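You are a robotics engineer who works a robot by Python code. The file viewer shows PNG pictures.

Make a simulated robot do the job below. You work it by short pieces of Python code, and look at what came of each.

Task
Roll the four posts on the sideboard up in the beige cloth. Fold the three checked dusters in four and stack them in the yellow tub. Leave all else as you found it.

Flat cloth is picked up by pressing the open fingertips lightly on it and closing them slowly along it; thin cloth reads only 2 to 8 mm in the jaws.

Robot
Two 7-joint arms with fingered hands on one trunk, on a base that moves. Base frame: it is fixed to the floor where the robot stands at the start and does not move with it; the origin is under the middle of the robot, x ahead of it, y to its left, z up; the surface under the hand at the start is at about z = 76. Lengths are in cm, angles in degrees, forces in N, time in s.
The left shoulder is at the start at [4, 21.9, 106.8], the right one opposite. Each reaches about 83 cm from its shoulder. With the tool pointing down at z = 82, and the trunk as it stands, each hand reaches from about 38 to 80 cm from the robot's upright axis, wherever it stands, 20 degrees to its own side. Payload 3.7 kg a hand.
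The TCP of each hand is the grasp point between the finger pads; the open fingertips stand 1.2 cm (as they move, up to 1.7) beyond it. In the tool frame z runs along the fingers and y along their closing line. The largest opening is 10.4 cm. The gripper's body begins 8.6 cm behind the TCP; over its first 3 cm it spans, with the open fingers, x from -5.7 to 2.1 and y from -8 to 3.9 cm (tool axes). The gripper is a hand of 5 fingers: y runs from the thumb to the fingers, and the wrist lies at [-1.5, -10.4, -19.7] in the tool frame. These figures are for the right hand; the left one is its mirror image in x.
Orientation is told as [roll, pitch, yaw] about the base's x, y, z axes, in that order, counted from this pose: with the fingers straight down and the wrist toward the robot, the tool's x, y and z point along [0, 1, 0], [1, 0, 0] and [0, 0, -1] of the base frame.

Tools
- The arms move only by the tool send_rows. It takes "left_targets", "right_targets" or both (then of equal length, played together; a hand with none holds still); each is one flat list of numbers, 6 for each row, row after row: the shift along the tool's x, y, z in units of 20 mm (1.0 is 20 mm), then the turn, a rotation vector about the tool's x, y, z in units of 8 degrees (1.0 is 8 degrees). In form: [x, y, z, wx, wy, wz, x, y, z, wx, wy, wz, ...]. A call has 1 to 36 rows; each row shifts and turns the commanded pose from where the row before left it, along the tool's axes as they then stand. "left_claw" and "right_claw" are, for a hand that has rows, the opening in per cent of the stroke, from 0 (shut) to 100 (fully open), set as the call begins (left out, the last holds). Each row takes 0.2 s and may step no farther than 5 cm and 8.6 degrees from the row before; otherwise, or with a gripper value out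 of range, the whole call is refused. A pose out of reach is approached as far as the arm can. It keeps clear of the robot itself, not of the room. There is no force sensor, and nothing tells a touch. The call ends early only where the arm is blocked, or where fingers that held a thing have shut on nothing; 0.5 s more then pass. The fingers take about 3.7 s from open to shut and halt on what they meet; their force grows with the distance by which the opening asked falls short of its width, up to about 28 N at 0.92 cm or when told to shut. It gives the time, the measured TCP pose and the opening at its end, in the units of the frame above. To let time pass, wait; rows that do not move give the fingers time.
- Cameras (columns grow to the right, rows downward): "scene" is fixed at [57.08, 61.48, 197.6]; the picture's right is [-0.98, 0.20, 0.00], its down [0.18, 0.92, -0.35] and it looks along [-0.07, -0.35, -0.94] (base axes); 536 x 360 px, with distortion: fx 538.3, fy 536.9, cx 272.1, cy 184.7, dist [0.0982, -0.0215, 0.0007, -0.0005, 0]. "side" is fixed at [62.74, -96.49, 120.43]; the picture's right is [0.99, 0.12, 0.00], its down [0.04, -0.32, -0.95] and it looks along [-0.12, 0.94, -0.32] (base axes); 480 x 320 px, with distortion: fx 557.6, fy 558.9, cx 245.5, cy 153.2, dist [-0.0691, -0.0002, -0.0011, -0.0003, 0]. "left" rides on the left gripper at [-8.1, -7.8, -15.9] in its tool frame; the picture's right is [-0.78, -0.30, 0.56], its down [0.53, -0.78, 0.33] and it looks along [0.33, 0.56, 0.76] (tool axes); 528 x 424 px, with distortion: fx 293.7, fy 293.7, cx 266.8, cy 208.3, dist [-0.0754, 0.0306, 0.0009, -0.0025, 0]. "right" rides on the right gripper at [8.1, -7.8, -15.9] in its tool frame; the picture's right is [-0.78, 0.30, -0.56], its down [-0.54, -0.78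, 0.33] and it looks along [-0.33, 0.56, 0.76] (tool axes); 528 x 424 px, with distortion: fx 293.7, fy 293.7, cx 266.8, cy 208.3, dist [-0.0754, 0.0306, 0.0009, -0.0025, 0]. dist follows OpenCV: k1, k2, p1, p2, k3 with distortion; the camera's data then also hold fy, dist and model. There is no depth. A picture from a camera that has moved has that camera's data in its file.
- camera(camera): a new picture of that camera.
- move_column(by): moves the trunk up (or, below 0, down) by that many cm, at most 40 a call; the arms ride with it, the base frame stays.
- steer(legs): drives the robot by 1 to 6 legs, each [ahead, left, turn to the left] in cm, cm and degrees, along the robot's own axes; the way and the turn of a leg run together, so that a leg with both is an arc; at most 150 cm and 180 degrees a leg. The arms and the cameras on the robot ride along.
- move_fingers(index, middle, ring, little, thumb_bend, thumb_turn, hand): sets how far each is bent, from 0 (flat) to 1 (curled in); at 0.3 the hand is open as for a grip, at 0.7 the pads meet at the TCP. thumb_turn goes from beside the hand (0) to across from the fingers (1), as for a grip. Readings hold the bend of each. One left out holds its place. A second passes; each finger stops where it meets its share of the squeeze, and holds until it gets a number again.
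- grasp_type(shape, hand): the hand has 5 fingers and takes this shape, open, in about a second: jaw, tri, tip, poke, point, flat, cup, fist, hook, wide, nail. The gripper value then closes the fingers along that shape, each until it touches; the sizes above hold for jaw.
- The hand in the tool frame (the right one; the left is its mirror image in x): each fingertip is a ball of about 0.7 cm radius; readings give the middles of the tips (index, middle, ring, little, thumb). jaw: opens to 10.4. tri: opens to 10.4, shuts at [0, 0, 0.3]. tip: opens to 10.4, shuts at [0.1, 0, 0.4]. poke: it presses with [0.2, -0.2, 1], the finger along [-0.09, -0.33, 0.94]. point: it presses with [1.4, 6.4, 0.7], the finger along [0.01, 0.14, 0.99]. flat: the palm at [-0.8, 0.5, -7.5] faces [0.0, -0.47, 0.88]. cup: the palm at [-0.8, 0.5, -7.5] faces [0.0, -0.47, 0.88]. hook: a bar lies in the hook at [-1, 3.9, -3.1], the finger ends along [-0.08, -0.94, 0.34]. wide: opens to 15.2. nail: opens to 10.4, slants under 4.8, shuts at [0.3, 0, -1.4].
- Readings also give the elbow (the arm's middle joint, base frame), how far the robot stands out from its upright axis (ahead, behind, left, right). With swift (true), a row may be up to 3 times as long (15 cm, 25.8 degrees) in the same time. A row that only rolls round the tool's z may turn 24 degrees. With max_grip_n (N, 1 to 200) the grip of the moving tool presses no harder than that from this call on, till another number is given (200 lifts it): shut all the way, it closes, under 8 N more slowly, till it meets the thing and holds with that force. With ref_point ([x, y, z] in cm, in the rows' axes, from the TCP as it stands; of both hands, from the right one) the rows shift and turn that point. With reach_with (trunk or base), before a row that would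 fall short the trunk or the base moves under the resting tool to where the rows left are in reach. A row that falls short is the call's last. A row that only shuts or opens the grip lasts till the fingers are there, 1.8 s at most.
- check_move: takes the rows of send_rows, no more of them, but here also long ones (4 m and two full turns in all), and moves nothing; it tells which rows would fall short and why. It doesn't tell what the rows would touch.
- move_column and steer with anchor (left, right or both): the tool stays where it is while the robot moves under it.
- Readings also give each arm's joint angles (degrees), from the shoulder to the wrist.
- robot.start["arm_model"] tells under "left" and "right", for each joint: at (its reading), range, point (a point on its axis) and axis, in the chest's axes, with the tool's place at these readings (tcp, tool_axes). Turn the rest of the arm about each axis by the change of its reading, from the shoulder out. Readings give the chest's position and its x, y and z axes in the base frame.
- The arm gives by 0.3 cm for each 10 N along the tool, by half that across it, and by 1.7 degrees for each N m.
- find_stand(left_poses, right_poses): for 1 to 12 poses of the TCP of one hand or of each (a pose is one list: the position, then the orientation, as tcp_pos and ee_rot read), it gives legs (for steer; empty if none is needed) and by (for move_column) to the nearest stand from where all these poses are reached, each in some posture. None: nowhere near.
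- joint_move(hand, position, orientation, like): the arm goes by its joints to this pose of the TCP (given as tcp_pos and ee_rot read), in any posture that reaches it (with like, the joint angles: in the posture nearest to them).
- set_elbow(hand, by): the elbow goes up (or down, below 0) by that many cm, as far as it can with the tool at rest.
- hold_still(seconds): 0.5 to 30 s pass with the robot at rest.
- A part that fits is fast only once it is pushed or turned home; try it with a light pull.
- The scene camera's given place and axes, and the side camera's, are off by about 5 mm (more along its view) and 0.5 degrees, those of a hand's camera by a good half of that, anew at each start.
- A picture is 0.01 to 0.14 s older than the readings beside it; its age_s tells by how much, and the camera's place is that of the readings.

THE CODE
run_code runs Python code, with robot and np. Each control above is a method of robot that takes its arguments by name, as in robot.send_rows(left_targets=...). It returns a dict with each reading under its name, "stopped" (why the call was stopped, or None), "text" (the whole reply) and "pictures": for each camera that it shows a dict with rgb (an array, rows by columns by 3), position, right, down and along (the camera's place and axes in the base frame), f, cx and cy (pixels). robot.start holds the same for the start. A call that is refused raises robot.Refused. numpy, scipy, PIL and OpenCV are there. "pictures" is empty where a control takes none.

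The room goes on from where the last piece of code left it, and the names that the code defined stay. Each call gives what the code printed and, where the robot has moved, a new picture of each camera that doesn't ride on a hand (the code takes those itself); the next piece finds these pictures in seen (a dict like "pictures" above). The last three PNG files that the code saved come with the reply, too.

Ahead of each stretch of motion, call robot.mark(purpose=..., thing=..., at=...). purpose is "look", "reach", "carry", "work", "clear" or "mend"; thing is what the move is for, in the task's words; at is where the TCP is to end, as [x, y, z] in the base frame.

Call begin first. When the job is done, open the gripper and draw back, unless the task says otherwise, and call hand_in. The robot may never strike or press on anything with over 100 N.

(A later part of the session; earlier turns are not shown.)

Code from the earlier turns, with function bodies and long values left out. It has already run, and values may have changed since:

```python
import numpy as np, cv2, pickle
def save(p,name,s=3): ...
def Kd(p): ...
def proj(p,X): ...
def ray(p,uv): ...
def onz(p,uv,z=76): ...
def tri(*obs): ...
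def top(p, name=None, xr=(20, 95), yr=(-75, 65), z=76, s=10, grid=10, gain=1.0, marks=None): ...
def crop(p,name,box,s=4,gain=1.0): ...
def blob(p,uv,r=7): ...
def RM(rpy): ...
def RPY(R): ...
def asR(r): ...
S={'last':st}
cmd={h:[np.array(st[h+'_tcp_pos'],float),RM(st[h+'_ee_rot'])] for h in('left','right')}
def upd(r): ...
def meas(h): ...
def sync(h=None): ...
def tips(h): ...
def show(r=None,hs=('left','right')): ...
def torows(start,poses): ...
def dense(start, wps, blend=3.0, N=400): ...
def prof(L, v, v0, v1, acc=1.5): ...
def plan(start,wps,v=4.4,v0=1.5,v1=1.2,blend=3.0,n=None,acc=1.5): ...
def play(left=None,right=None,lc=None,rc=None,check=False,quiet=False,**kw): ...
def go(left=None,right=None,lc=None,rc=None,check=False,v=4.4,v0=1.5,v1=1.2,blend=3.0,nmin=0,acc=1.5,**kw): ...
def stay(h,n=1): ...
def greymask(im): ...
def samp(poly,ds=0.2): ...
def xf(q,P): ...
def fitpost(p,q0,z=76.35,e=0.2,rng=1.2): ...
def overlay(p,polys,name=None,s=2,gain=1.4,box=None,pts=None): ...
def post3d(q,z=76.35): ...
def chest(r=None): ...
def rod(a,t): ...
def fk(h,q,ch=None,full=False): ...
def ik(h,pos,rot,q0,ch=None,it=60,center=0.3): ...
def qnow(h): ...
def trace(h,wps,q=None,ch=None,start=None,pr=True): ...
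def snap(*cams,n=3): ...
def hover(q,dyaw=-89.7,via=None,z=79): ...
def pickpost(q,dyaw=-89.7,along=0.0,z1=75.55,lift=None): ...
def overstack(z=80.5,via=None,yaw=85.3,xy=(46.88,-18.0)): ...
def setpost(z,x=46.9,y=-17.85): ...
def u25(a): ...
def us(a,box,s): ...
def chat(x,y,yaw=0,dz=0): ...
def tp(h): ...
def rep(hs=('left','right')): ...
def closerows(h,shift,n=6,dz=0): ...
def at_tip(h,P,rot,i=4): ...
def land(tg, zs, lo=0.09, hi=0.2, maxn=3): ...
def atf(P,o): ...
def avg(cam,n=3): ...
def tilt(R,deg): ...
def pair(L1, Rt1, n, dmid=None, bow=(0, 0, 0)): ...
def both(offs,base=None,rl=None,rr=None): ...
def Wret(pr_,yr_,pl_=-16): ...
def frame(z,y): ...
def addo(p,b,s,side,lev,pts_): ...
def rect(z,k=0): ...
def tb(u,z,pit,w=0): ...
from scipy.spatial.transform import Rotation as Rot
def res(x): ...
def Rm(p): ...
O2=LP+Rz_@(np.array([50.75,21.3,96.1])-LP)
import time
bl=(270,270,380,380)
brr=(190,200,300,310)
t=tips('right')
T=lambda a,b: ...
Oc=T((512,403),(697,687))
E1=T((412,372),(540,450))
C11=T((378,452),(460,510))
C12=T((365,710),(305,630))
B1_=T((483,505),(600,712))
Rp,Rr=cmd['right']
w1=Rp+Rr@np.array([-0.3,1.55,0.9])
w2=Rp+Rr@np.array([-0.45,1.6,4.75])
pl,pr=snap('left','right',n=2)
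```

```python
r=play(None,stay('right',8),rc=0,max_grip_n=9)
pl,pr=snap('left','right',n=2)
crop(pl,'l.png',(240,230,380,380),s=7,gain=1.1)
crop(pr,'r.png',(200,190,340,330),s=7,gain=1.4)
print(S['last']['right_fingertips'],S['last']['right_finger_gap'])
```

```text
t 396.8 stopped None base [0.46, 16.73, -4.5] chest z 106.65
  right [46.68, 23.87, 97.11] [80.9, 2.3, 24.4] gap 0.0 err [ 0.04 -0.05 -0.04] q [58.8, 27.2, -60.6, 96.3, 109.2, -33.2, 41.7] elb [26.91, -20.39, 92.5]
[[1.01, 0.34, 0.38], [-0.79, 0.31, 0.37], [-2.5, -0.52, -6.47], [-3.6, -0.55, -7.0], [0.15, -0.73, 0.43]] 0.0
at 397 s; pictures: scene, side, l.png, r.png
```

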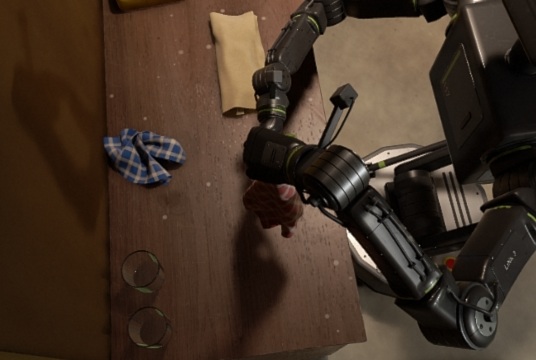

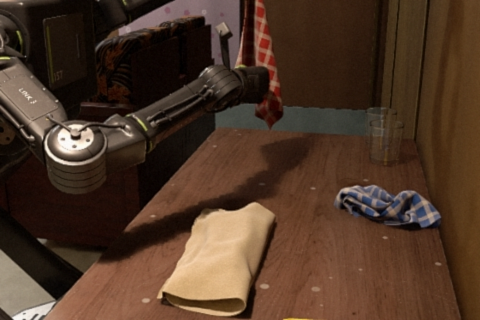

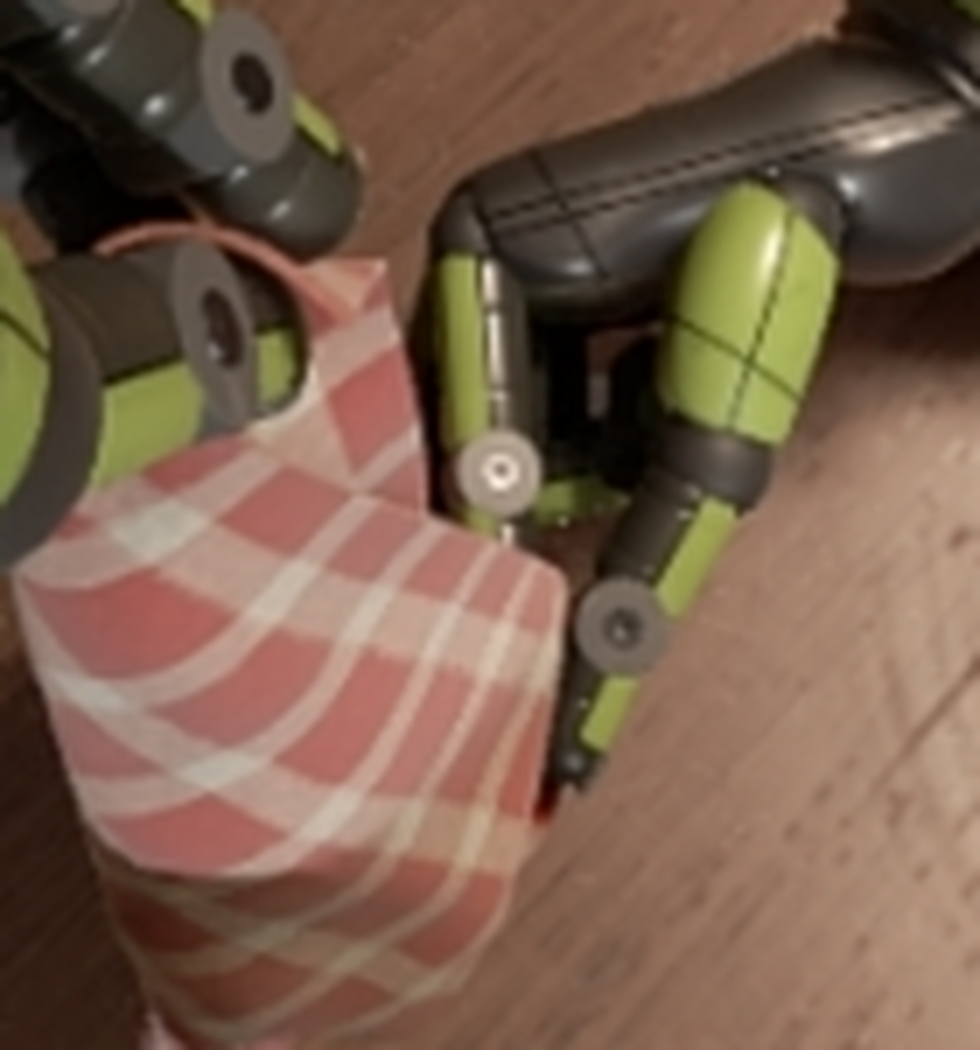

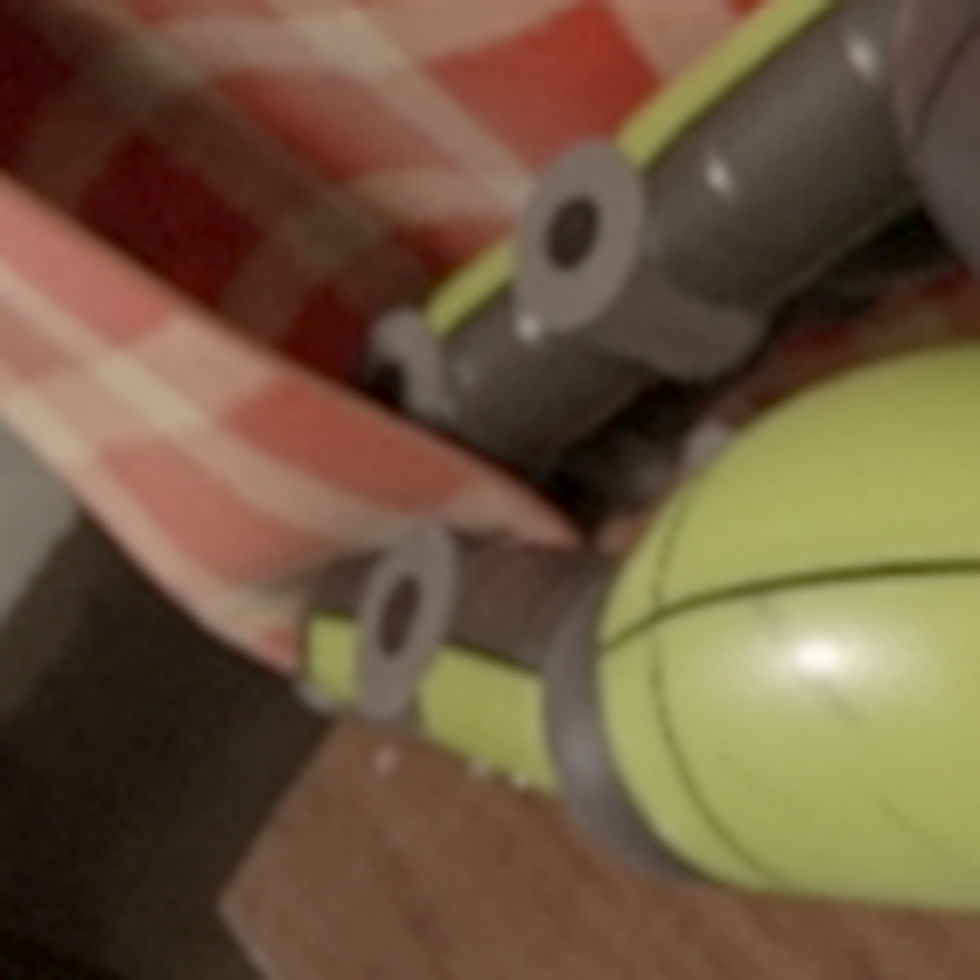

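```python
dl=22
u_=np.array([np.cos(np.radians(dl)),-np.sin(np.radians(dl)),0]); v_=np.array([np.sin(np.radians(dl)),np.cos(np.radians(dl)),0])
PL=np.array([48.5,34.5,105.5]); PR=PL-22.8*v_+[0,0,0.5]
Lp,Rp_=pair((PL,RM([0,0,92])),(PR,RM([8,0,-dl])),24,dmid=20.5,bow=(0,0,0))
for a,b in list(zip(Lp,Rp_))[::3]+[(Lp[-1],Rp_[-1])]:
    print(a[0].round(1),RPY(a[1]).round(0),b[0].round(1),RPY(b[1]).round(0),round(np.linalg.norm(a[0]-b[0]),1))
c=play(Lp,Rp_,check=True)
```

```text
[ 48.9  25.6 118.9] [-25.   0. -28.] [46.5 23.7 97.2] [80.  3. 24.] 21.9
[ 49.1  26.6 118.3] [-24.   2. -19.] [45.9 22.6 97.4] [75.  5. 21.] 21.6
[ 49.2  28.3 117.1] [-21.   5.  -4.] [44.8 20.8 98. ] [66.  7. 15.] 21.0
[ 49.3  30.1 115.2] [-16.   7.  16.] [43.5 18.7 99.1] [53.  9.  7.] 20.5
[ 49.3  31.8 112.8] [-11.   7.  39.] [ 42.3  16.7 100.7] [40.  9. -2.] 20.6
[ 49.1  33.2 110.2] [-6.  6. 60.] [ 41.2  15.1 102.5] [ 27.   7. -11.] 21.2
[ 48.9  34.  107.8] [-2.  3. 77.] [ 40.5  14.  104.3] [ 17.   4. -17.] 22.0
[ 48.6  34.4 106.1] [-0.  1. 88.] [ 40.1  13.5 105.6] [ 10.   1. -21.] 22.6
[ 48.5  34.5 105.5] [ 0.  0. 92.] [ 40.   13.4 106. ] [  8.   0. -22.] 22.8
every row is in reach
left fingertips at the last pose, as now bent (base frame): [[49.5, 34.6, 105.1], [47.6, 34.8, 105.1], [46.1, 34.0, 112.1], [44.9, 33.8, 112.6], [48.3, 33.7, 105.1]]
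right fingertips at the last pose, as now bent (base frame): [[40.6, 14.2, 105.7], [40.0, 12.5, 105.4], [38.2, 10.4, 112.0], [37.7, 9.3, 112.4], [39.4, 13.7, 105.6]]
at 397 s; pictures: scene, side
```

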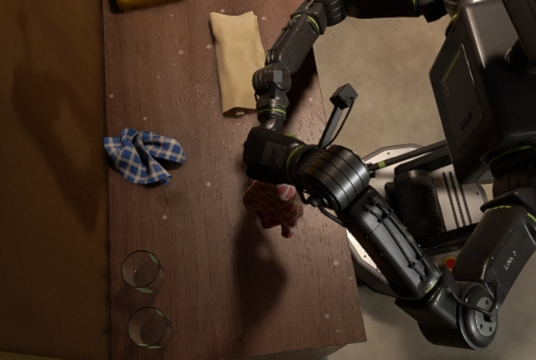

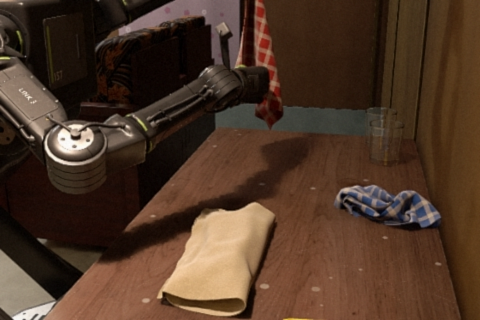

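```python
robot.mark(purpose='work',thing='red checked duster, spread it',at=[float(x) for x in PR.round(1)])
r=play(Lp,Rp_)
pl,pr,pd,ps=snap('left','right','side','scene',n=2)
crop(pl,'l.png',(0,0,528,424),s=2,gain=1.1)
crop(pr,'r.png',(0,0,528,424),s=2,gain=1.4)
crop(pd,'d.png',(140,0,340,200),s=5,gain=1.4)
```

```text
t 401.8 stopped None base [0.46, 16.73, -4.5] chest z 106.67
  left [48.57, 34.47, 105.53] [-0.3, -0.1, 92.1] gap 0.0 err [ 0.07 -0.03  0.03] q [137.5, 20.1, -126.6, 86.0, 112.8, -111.1, 141.5] elb [27.99, 45.89, 128.29]
  right [40.0, 13.29, 105.93] [7.9, -0.1, -22.1] gap 0.0 err [ 0.04 -0.07 -0.07] q [122.1, 19.1, -84.5, 113.2, 86.8, -100.0, 112.6] elb [27.81, -15.9, 123.2]
at 403 s; pictures: scene, side, l.png, r.png, d.png
```

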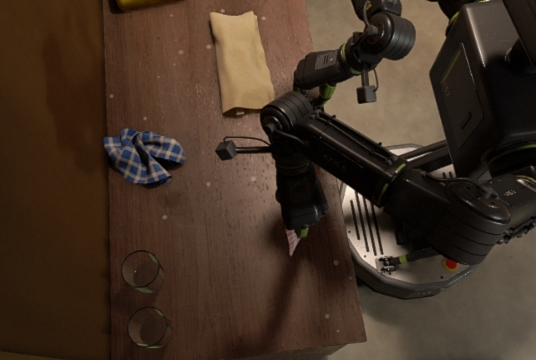

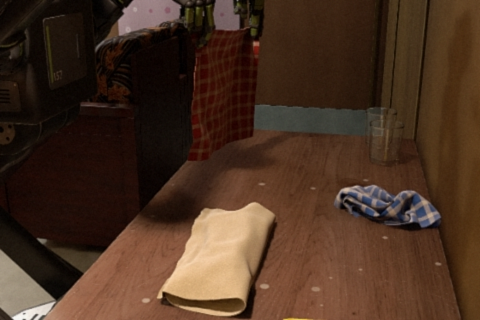

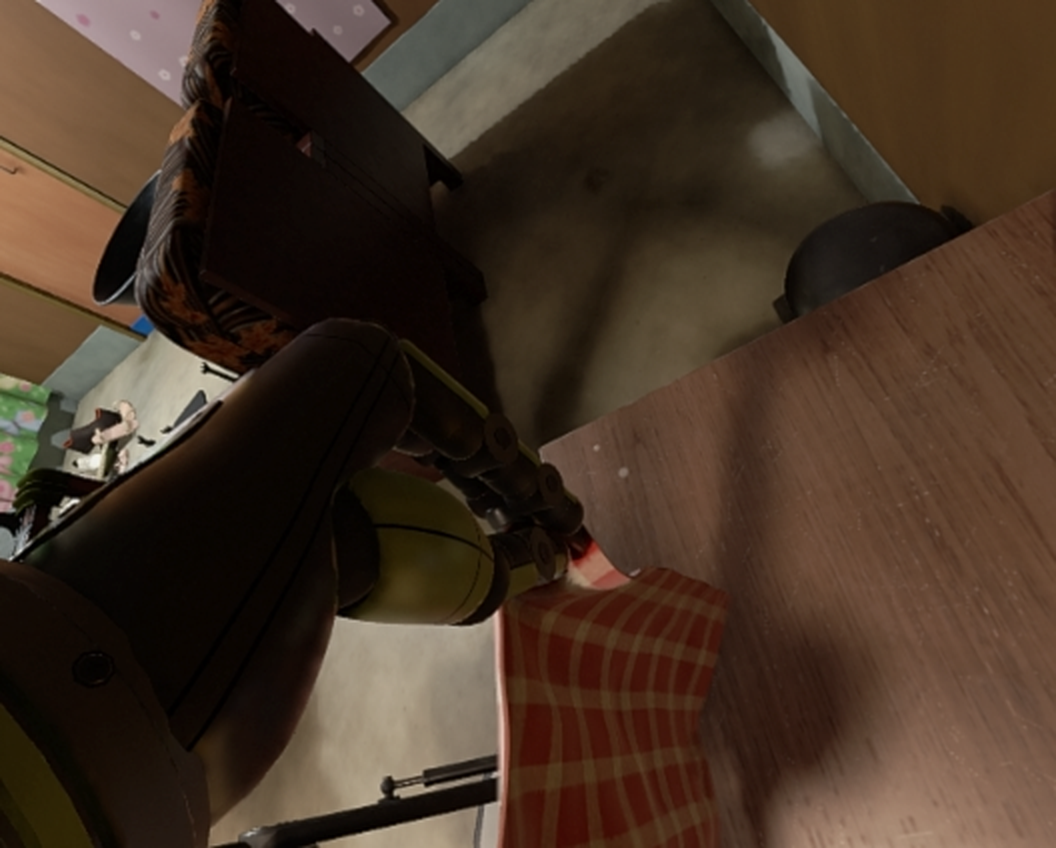

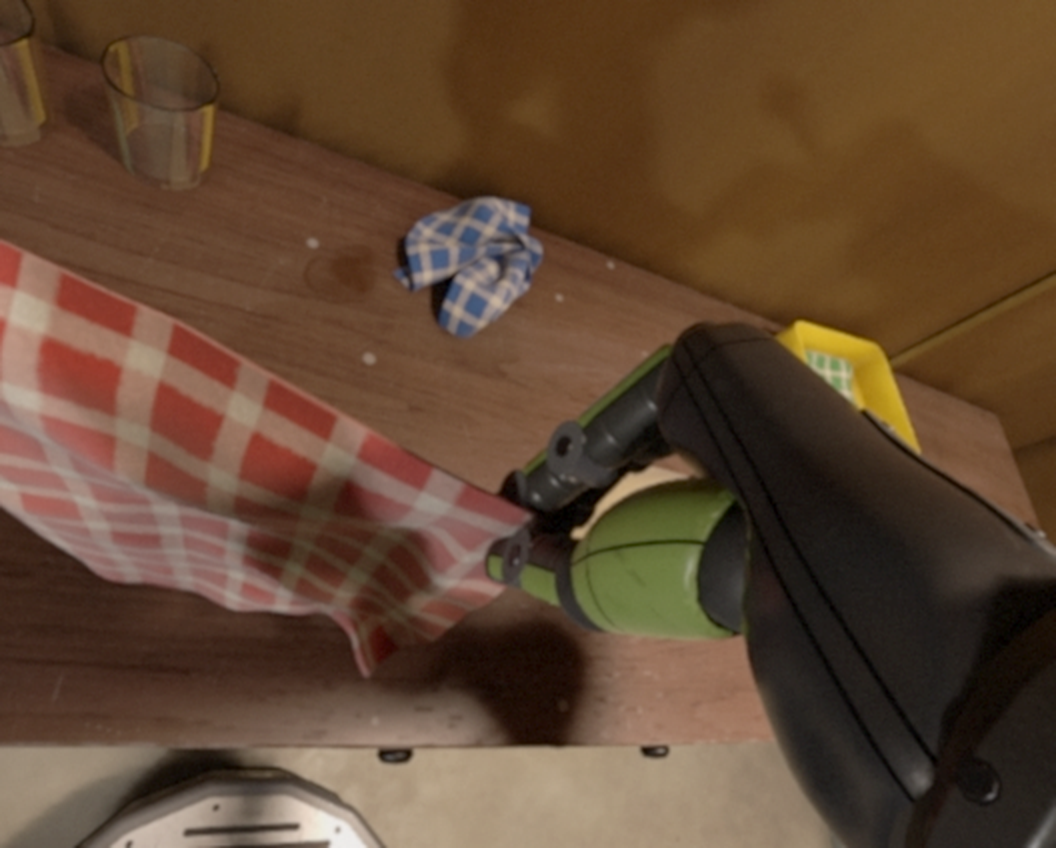

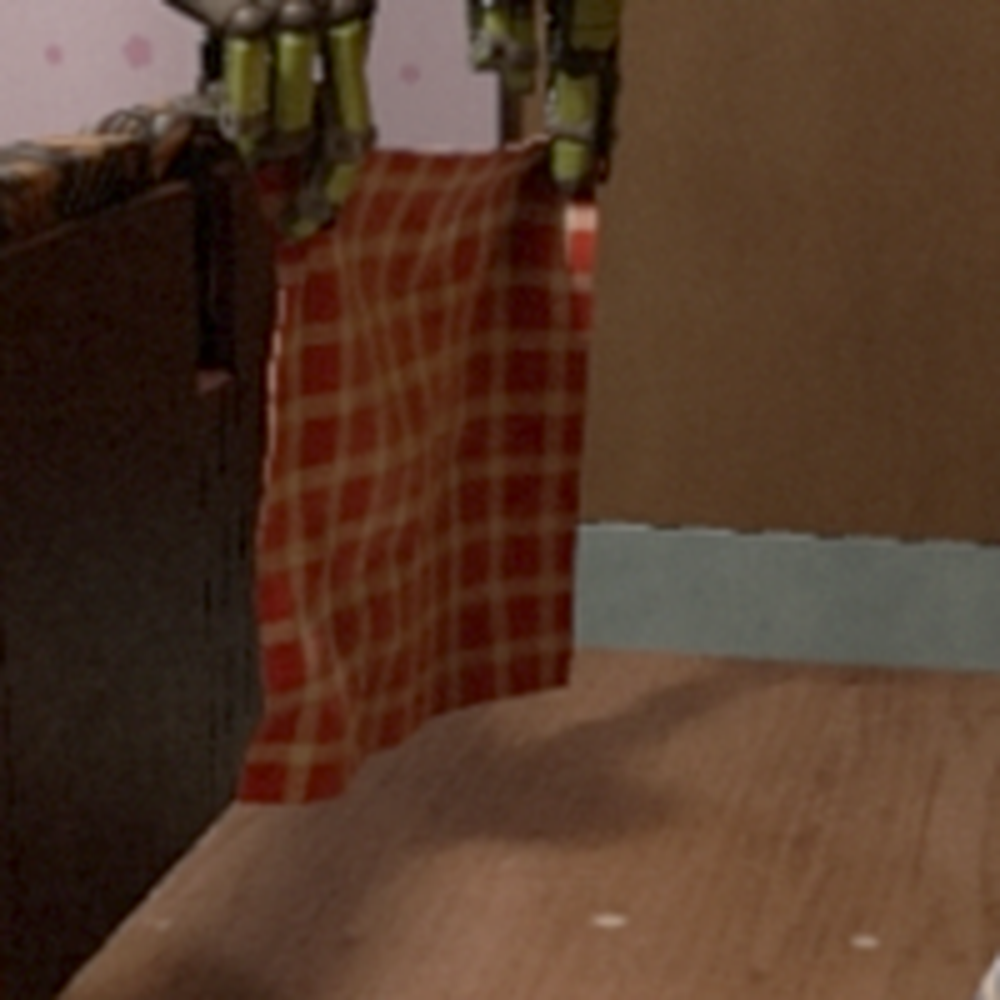

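```python
pl,pr,pd,ps=snap('left','right','side','scene',n=3)
bd=(140,0,340,200)
Pc=tri((pr,np.array([368,678])/2),(pd,us((237,803),bd,5))); Qc=tri((pl,np.array([727,593])/2),(pd,us((570,685),bd,5)))
print(Pc,Qc)
for X in (Pc[0],Qc[0],PR): print('u,v',((X-PL)@u_).round(1),((X-PL)@v_).round(1))
crop(pd,'d.png',(180,10,280,70),s=10,gain=1.6)
crop(pl,'l.png',(230,230,380,424),s=5,gain=1.8)
crop(pr,'r.png',(140,200,320,350),s=6,gain=1.4)
```

```text
(array([36.68, 12.78, 80.82]), [0.21, 0.21]) (array([47.89, 35.33, 79.67]), [0.33, 0.33])
u,v -2.8 -24.6
u,v -0.9 0.5
u,v 0.0 -22.8
at 403 s; pictures: d.png, l.png, r.png
```

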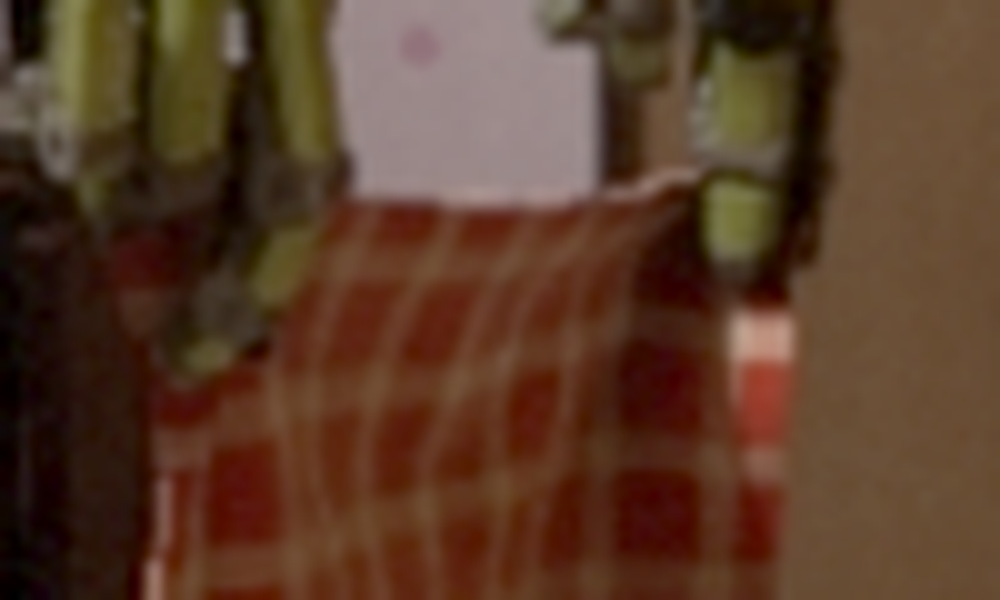

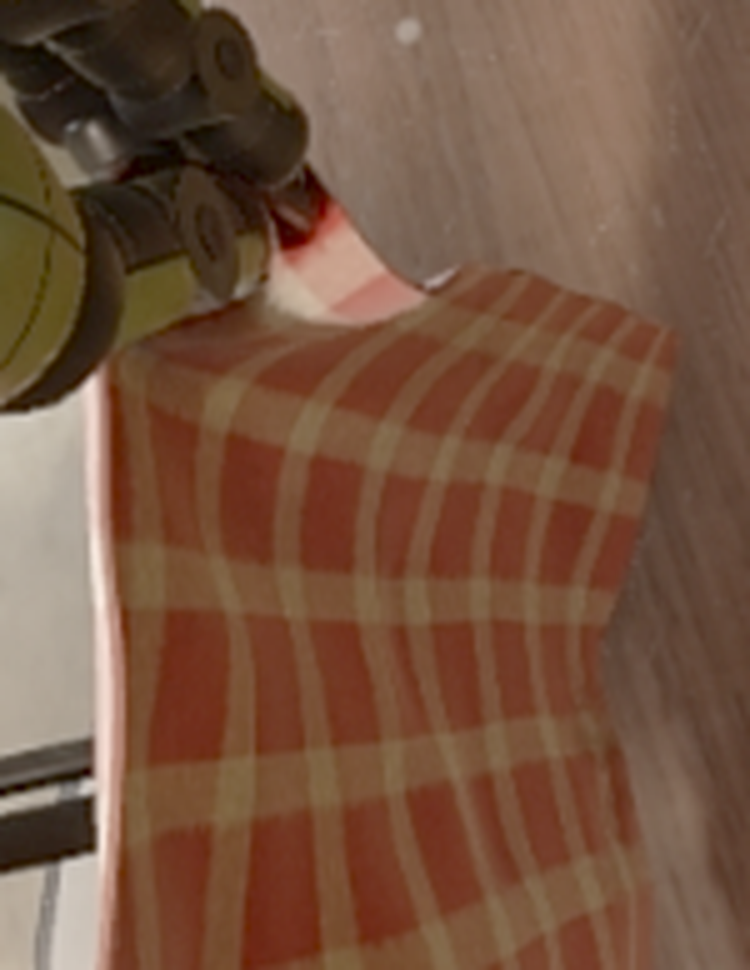

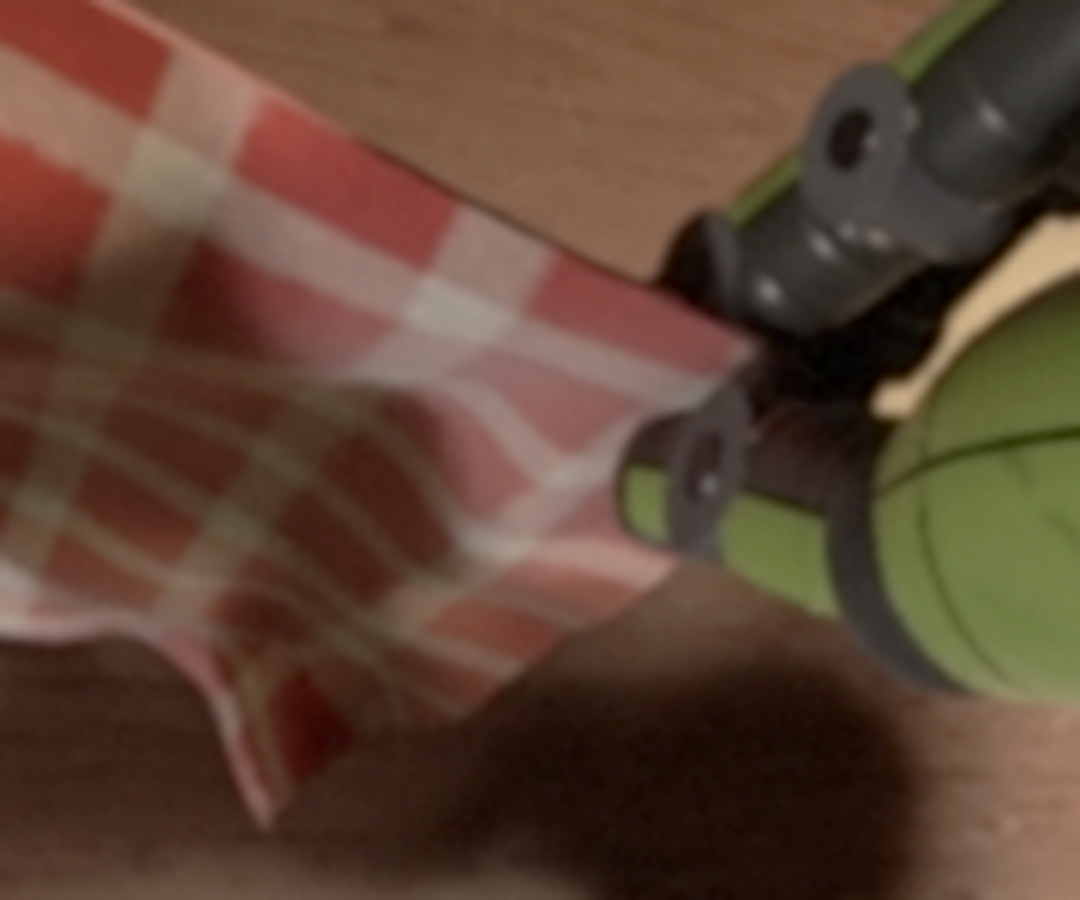

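```python
LRot,RRot=cmd['left'][1].copy(),cmd['right'][1].copy()
def lay(offs,yl=None):
    L=[(np.r_[(PL+u*u_)[:2],z-0.2],LRot) for u,z in offs]
    R=[(np.r_[(PR+u*u_)[:2],z],RRot) for u,z in offs]
    return L,R
Lw,Rw=lay([(-0.3,102.6),(4.4,98.5),(9.3,94.4),(14.2,90.2)])
c=go(left=Lw,right=Rw,v=2,check=True,blend=2)
trace('left',Lw)
```

```text
every row is in reach
left fingertips at the last pose, as now bent (base frame): [[62.7, 29.3, 89.7], [60.8, 29.6, 89.7], [59.3, 28.7, 96.7], [58.1, 28.5, 97.2], [61.6, 28.4, 89.7]]
right fingertips at the last pose, as now bent (base frame): [[53.8, 8.8, 89.9], [53.0, 7.2, 89.6], [51.4, 5.0, 96.3], [50.8, 3.9, 96.6], [52.5, 8.4, 89.8]]
left [ 48.2  34.6 102.4] [ 0.  0. 92.] q [ 134.   22. -126.   90.  111. -109.  145.] err 0.0 elb [ 29.  47. 127.] wr [ 47.  24. 122.]
left [52.6 32.9 98.3] [ 0.  0. 92.] q [ 124.   18. -124.   80.  105. -108.  143.] err 0.0 elb [ 33.  44. 123.] wr [ 51.  22. 118.]
left [57.1 31.  94.2] [ 0.  0. 92.] q [ 113.   13. -120.   65.   97. -108.  139.] err 0.0 elb [ 35.  41. 118.] wr [ 56.  21. 114.]
left [61.7 29.2 90. ] [ 0.  0. 92.] q [ 101.    5. -111.   45.   84. -109.  130.] err 0.0 elb [ 37.  36. 112.] wr [ 61.  19. 110.]
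at 403 s; pictures: scene, side
```

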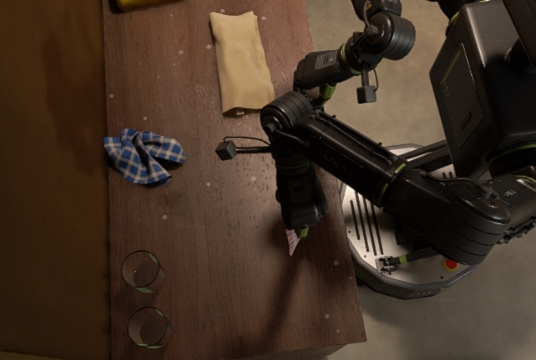

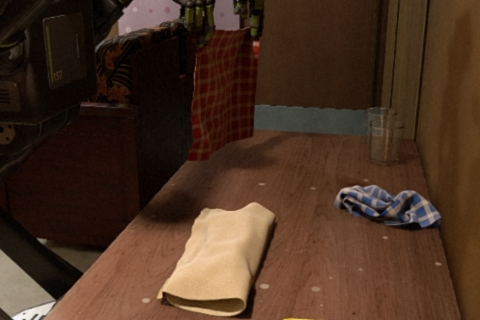

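```python
robot.mark(purpose='work',thing='red checked duster, first fold',at=[float(x) for x in Rw[-1][0].round(1)])
r=go(left=Lw,right=Rw,v=2,blend=2)
pl,pr,pd,ps=snap('left','right','side','scene',n=3)
crop(pl,'l.png',(0,0,528,424),s=2,gain=1.3)
crop(pr,'r.png',(0,0,528,424),s=2,gain=1.4)
crop(pd,'d.png',(170,60,350,200),s=6,gain=1.4)
```

```text
t 406.2 stopped None base [0.46, 16.73, -4.5] chest z 106.64
  left [61.79, 29.11, 90.04] [-0.1, -0.1, 92.2] gap 0.0 err [ 0.12 -0.07  0.04] q [106.1, 2.4, -125.1, 45.4, 98.1, -103.4, 130.4] elb [36.71, 35.49, 114.4]
  right [53.13, 7.94, 90.16] [7.8, -0.1, -22.1] gap 0.0 err [ 0.01 -0.1  -0.04] q [103.1, 24.3, -100.6, 102.6, 62.3, -80.4, 102.7] elb [30.72, -19.0, 113.09]
at 406 s; pictures: scene, side, l.png, r.png, d.png
```

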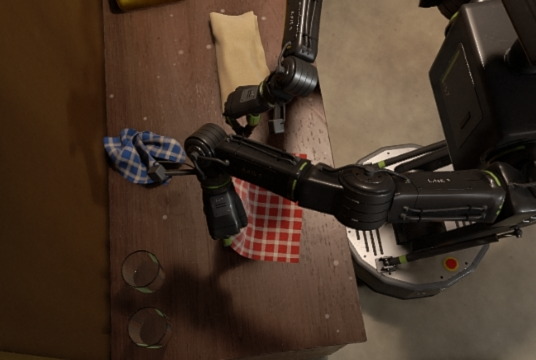

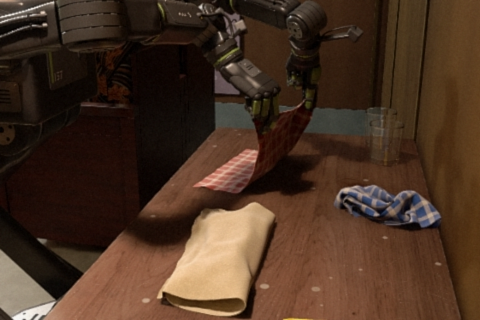

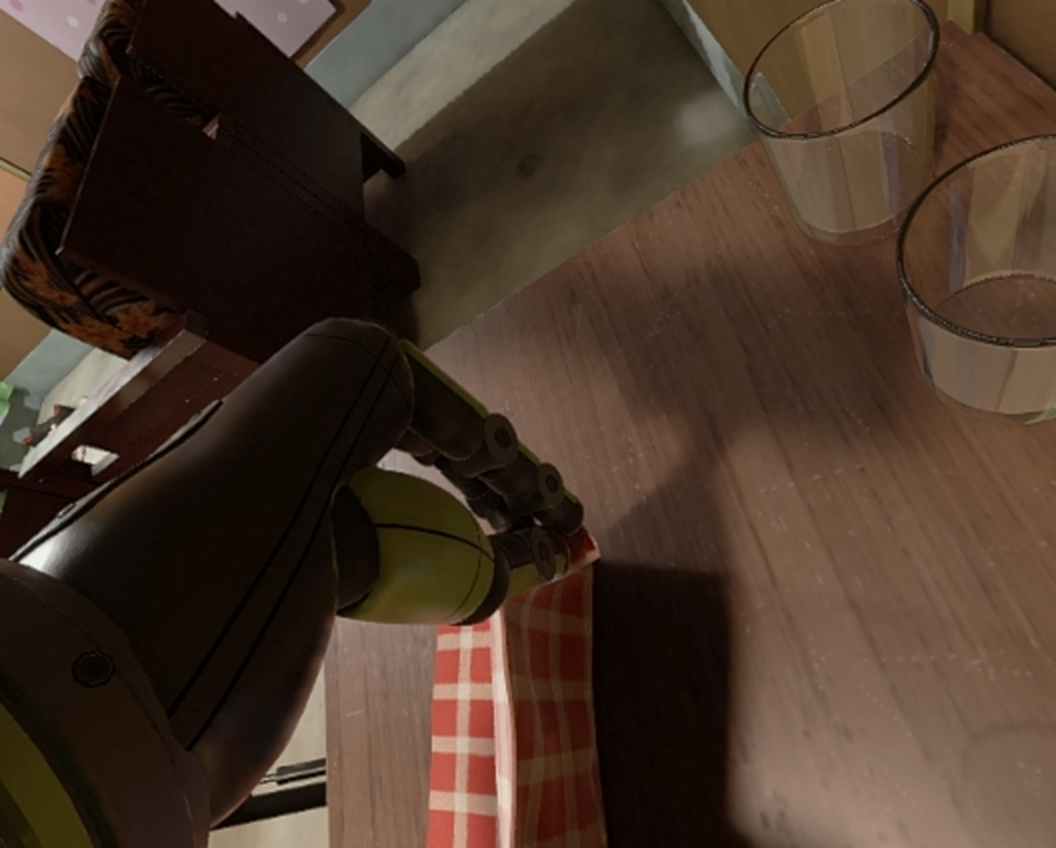

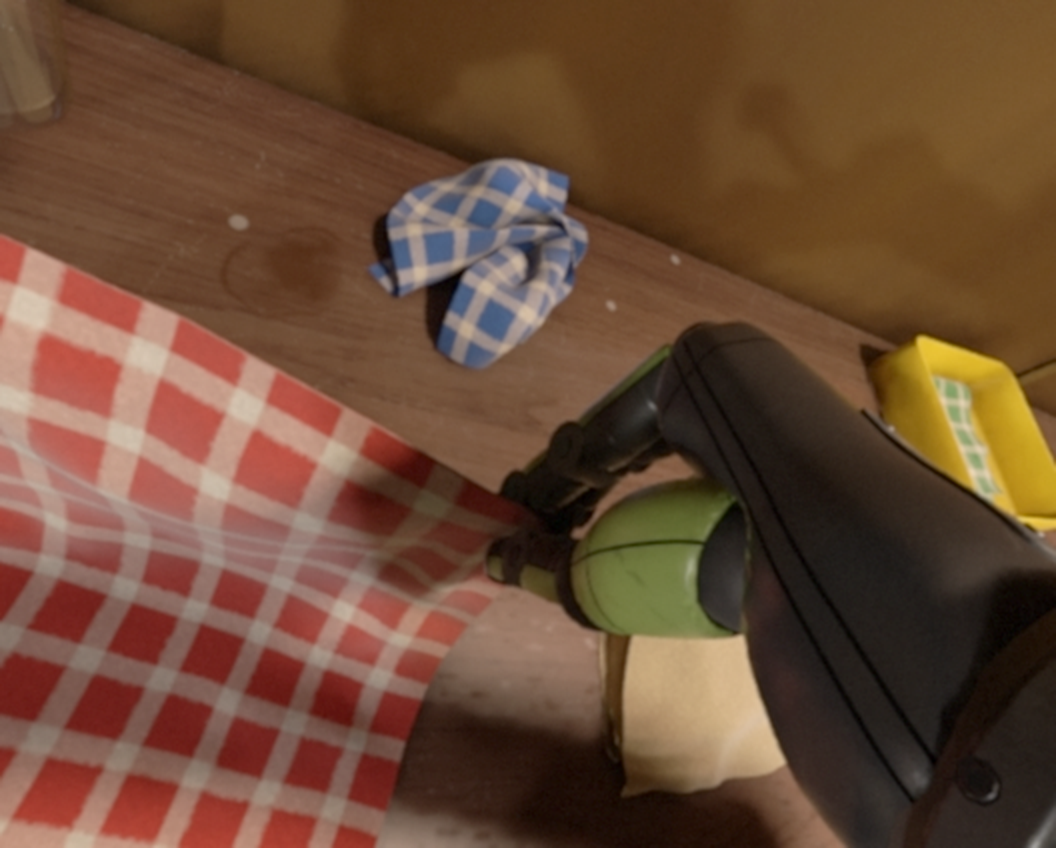

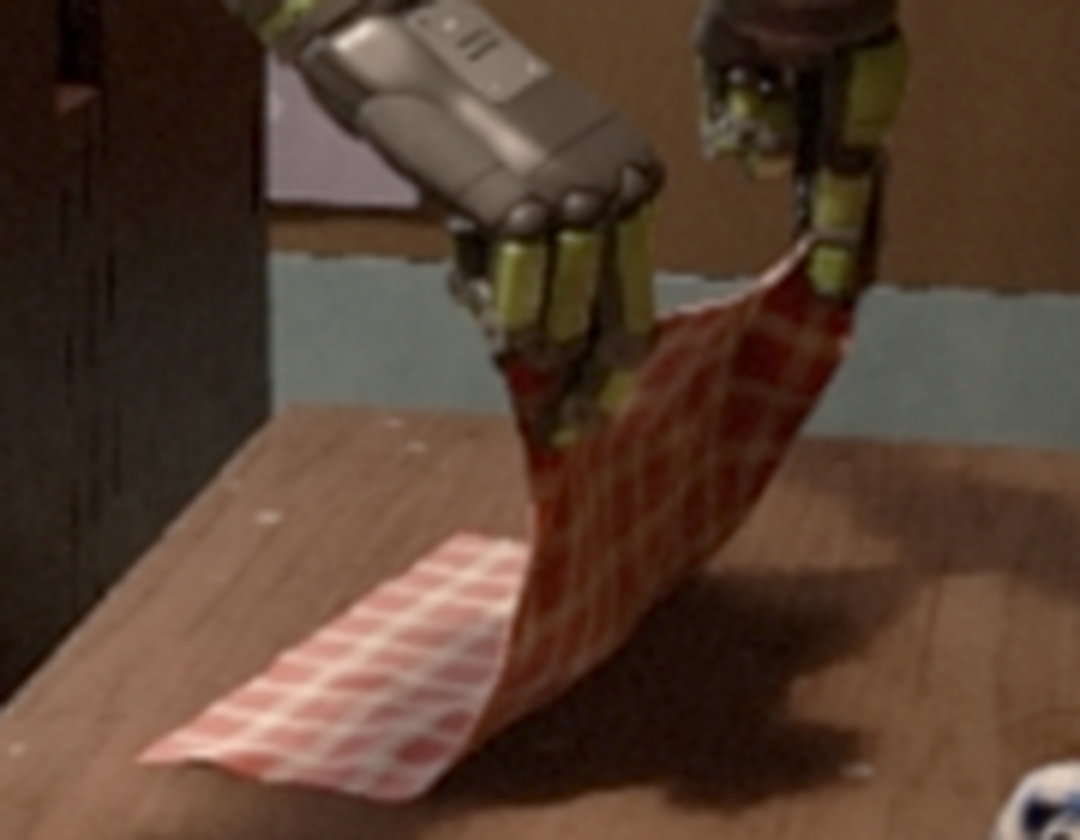

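```python
top(ps,'t.png',xr=(30,70),yr=(0,45),z=76.5,s=22,grid=5,gain=1.3)
crop(ps,'s.png',(270,140,330,275),s=8,gain=1.3)
top(pr,'t2.png',xr=(30,70),yr=(0,45),z=76.5,s=22,grid=5,gain=1.3)
```

```text
at 406 s; pictures: t.png, s.png, t2.png
```

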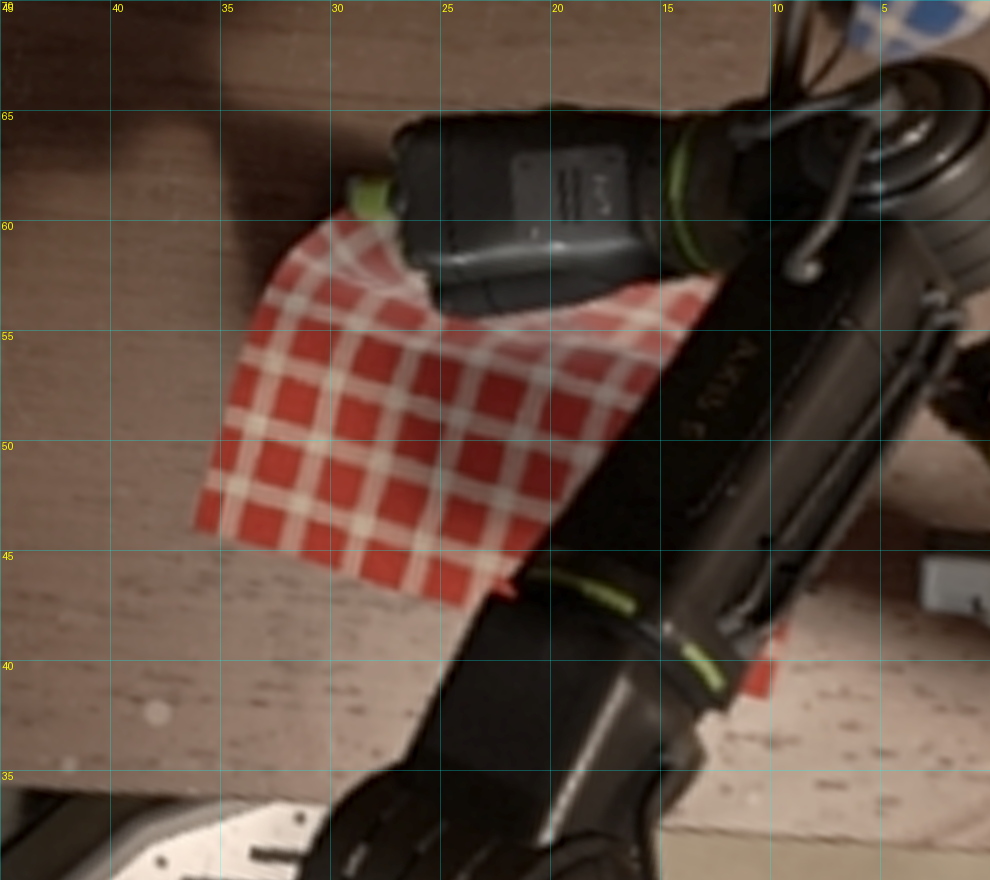

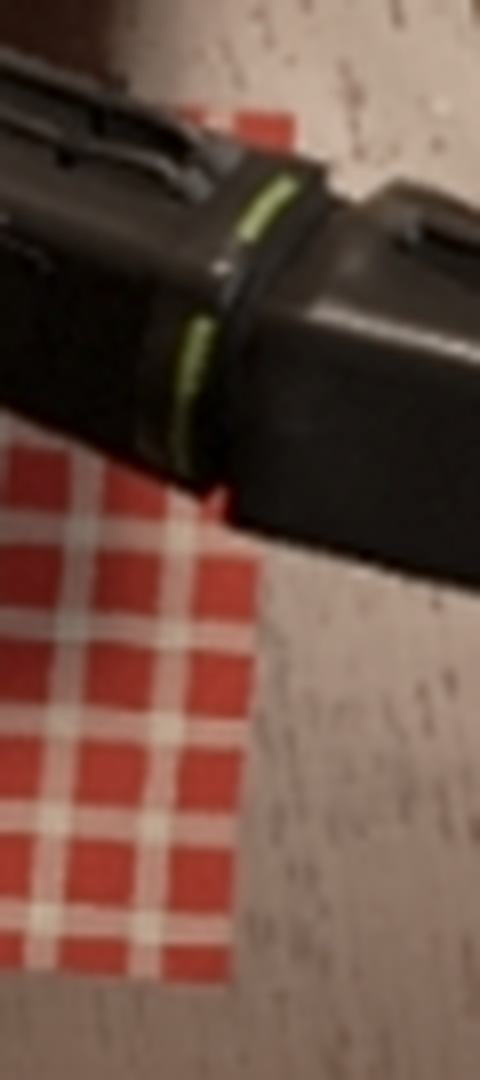

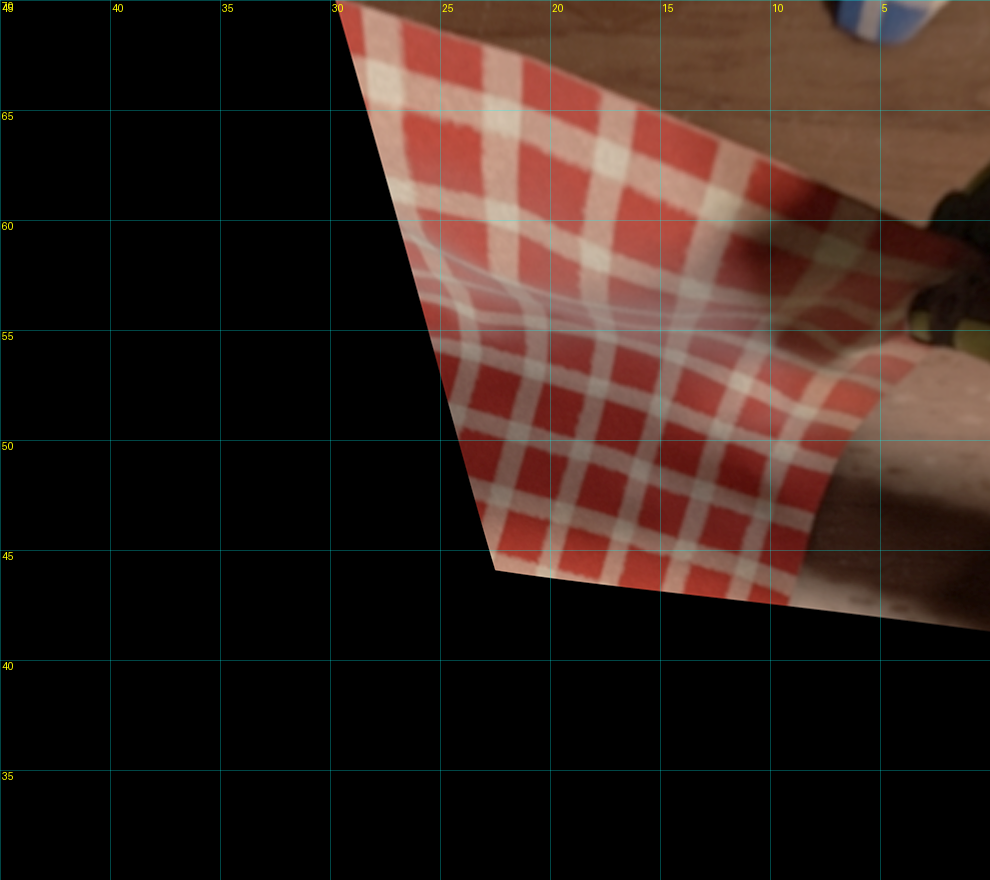

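```python
Qn=np.array([45.95,36.15,0]); Pn=np.array([38.3,10.1,0])
v2=(Qn-Pn)/np.linalg.norm(Qn-Pn); u2=np.array([v2[1],-v2[0],0]); d2=np.degrees(np.arctan2(v2[0],v2[1])); print(d2)
# left-camera check of the near edge
for uv in [(440,628),(430,760),(428,845)]:
    X=onz(pl,np.array(uv)/2,76.5); print(X.round(1),'u',((X-Pn)@u2).round(2),'v',((X-Pn)@v2).round(2))
def tl(R,deg): return Rot.from_rotvec(np.radians(deg)*v2).as_matrix()@R
FR=Pn+1.9*v2+0.9*u2; FL=Pn+(1.9+22.9)*v2+0.3*u2+[0.2,0.1,0]
offs=[(8,85.5,-6),(4.3,81.9,-12),(1.8,79.6,-16),(0,78.5,-18)]
Lw=[(FL+u*u2+[0,0,z+0.1],tl(RM([0,0,92]),p*1.3)) for u,z,p in offs]
Rw=[(FR+u*u2+[0,0,z],tl(RM([8,0,-d2]),p)) for u,z,p in offs]
c=go(left=Lw,right=Rw,v=2,check=True,blend=2)
trace('left',Lw);trace('right',Rw)
```

```text
16.365721678365496
[45.7 32.6 76.5] u 0.81 v 23.66
[43.1 25.5 76.5] u 0.27 v 16.14
[41.9 21.4 76.5] u 0.3 v 11.82
left hand would fall short: row 9, 10, 11 (row 9: joint 6, 7 at its end (1 is at the shoulder); short by 0.5 cm and 1.0 degrees; another posture of the arm reaches the last pose; with reach_with the robot looks for a place from which the rows are in reach)
left fingertips at the last pose, as now bent (base frame): [[46.9, 34.0, 78.6], [45.2, 34.2, 77.9], [41.1, 34.1, 83.8], [39.8, 34.0, 83.8], [45.9, 33.1, 78.3]]
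right fingertips at the last pose, as now bent (base frame): [[40.3, 12.5, 78.3], [39.8, 10.8, 78.0], [36.4, 9.0, 84.2], [35.9, 7.9, 84.4], [39.2, 11.9, 77.9]]
left [53.5 31.7 85.6] [-7.  2. 92.] q [ 106.   22. -116.   88.   87. -101.  160.] err 0.0 elb [ 36.  46. 114.] wr [ 50.  22. 105.]
left [49.9 32.7 82. ] [-15.   5.  91.] q [  93.   32. -104.  105.   71. -107.  171.] err 0.5 elb [ 35.  51. 108.] wr [ 44.  24. 102.]
left [47.5 33.4 79.7] [-20.   6.  91.] q [  75.   37.  -88.  114.   54. -114.  171.] err 2.0 elb [ 33.  54. 100.] wr [39. 25. 99.]
left [45.8 33.9 78.6] [-22.   7.  91.] q [  68.   39.  -84.  119.   47. -114.  171.] err 3.7 elb [32. 55. 97.] wr [37. 26. 98.]
right [47.4  9.4 85.5] [  8.  -6. -16.] q [ 90.  26. -96. 118.  44. -89. 108.] err 0.0 elb [ 31. -20. 106.] wr [ 34.   9. 104.]
right [43.8 10.5 81.9] [  8. -12. -16.] q [  80.   24.  -97.  125.   28. -100.  114.] err 0.0 elb [ 31. -19. 101.] wr [29. 10. 99.]
right [41.4 11.2 79.6] [  8. -16. -16.] q [  67.   22.  -94.  128.   12. -108.  109.] err 0.0 elb [ 30. -18.  95.] wr [25. 11. 95.]
right [39.7 11.7 78.5] [  8. -18. -16.] q [  45.   20.  -80.  129.   -9. -111.   90.] err 0.0 elb [ 24. -16.  85.] wr [23. 12. 94.]
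at 406 s; pictures: scene, side
```

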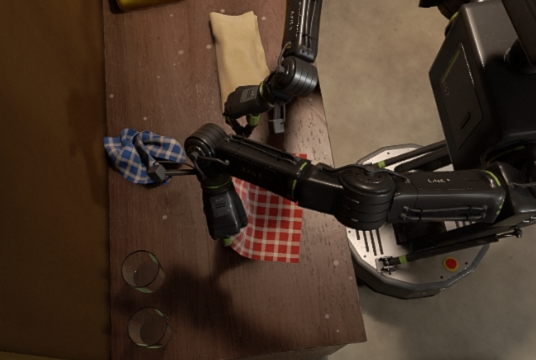

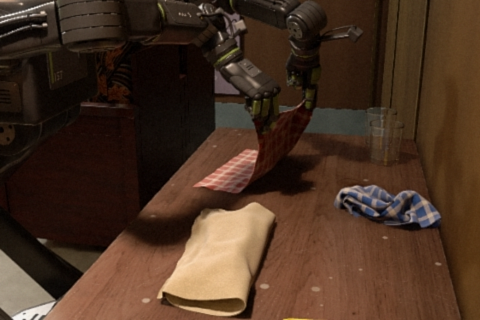

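```python
offs=[(8,85.5,-3,91),(4.3,81.9,-6,88),(1.8,79.6,-9,85),(0,78.5,-10,83)]
Lw=[(FL+u*u2+[0,0,z+0.1],tl(RM([0,0,y]),p)) for u,z,p,y in offs]
Rw=[(FR+u*u2+[0,0,z],tl(RM([8,0,-d2]),p)) for u,z,p,y in offs]
c=go(left=Lw,right=Rw,v=2,check=True,blend=2)
trace('left',Lw);trace('right',Rw)
```

```text
every row is in reach
left fingertips at the last pose, as now bent (base frame): [[46.8, 33.9, 78.4], [45.1, 34.4, 78.1], [42.3, 34.1, 84.7], [41.0, 34.2, 85.0], [45.7, 33.1, 78.2]]
right fingertips at the last pose, as now bent (base frame): [[40.3, 12.5, 78.2], [39.8, 10.8, 78.0], [37.2, 8.8, 84.5], [36.7, 7.6, 84.7], [39.1, 11.9, 77.9]]
left [53.5 31.7 85.6] [-3.  1. 91.] q [ 107.   20. -118.   84.   90. -102.  155.] err 0.0 elb [ 36.  45. 115.] wr [ 51.  21. 105.]
left [49.9 32.7 82. ] [-6.  1. 88.] q [ 102.   27. -115.   98.   82. -102.  163.] err 0.0 elb [ 36.  48. 112.] wr [ 46.  23. 102.]
left [47.5 33.4 79.7] [-9.  2. 85.] q [  94.   32. -109.  107.   72. -105.  168.] err 0.0 elb [ 35.  51. 108.] wr [42. 24. 99.]
left [45.8 33.9 78.6] [-10.   2.  83.] q [  90.   35. -106.  113.   67. -107.  169.] err 0.0 elb [ 34.  52. 106.] wr [40. 25. 98.]
right [47.4  9.4 85.5] [  8.  -3. -16.] q [ 91.  27. -96. 117.  48. -88. 107.] err 0.0 elb [ 31. -20. 107.] wr [ 35.   9. 104.]
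right [43.8 10.5 81.9] [  8.  -6. -16.] q [ 83.  25. -97. 123.  37. -95. 114.] err 0.0 elb [ 31. -19. 103.] wr [ 31.  10. 100.]
right [41.4 11.2 79.6] [  8.  -9. -16.] q [  76.   23.  -98.  126.   27. -101.  115.] err 0.0 elb [ 31. -18.  99.] wr [27. 11. 97.]
right [39.7 11.7 78.5] [  8. -10. -16.] q [  71.   21.  -98.  128.   22. -105.  115.] err 0.0 elb [ 30. -17.  97.] wr [25. 11. 96.]
at 406 s; pictures: scene, side
```

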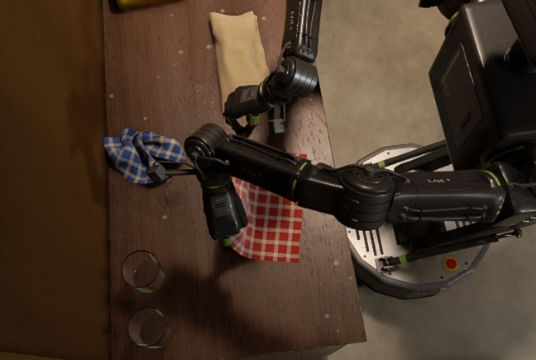

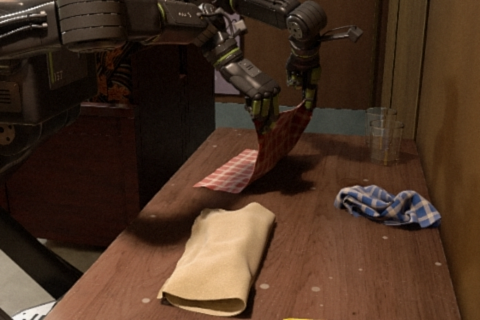

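```python
robot.mark(purpose='work',thing='red checked duster, first fold',at=[float(x) for x in Rw[-1][0].round(1)])
r=go(left=Lw,right=Rw,v=2,blend=2,v1=0.8)
pl,pr,pd,ps=snap('left','right','side','scene',n=3)
crop(pl,'l.png',(130,150,528,424),s=3,gain=1.3)
crop(pr,'r.png',(0,100,400,424),s=3,gain=1.4)
crop(pd,'d.png',(170,110,320,210),s=7,gain=1.4)
```

```text
t 409.6 stopped None base [0.46, 16.73, -4.5] chest z 106.84
  left [45.83, 33.88, 78.58] [-9.7, 1.7, 83.3] gap 0.0 err [ 0.05 -0.03 -0.02] q [98.1, 31.5, -116.8, 112.2, 72.6, -99.8, 172.6] elb [34.91, 51.11, 109.89]
  right [39.71, 11.7, 78.44] [8.0, -9.9, -16.5] gap 0.0 err [ 0.01  0.03 -0.06] q [89.6, 16.3, -114.7, 128.1, 32.8, -96.2, 133.6] elb [32.99, -15.0, 105.91]
at 410 s; pictures: scene, side, l.png, r.png, d.png
```

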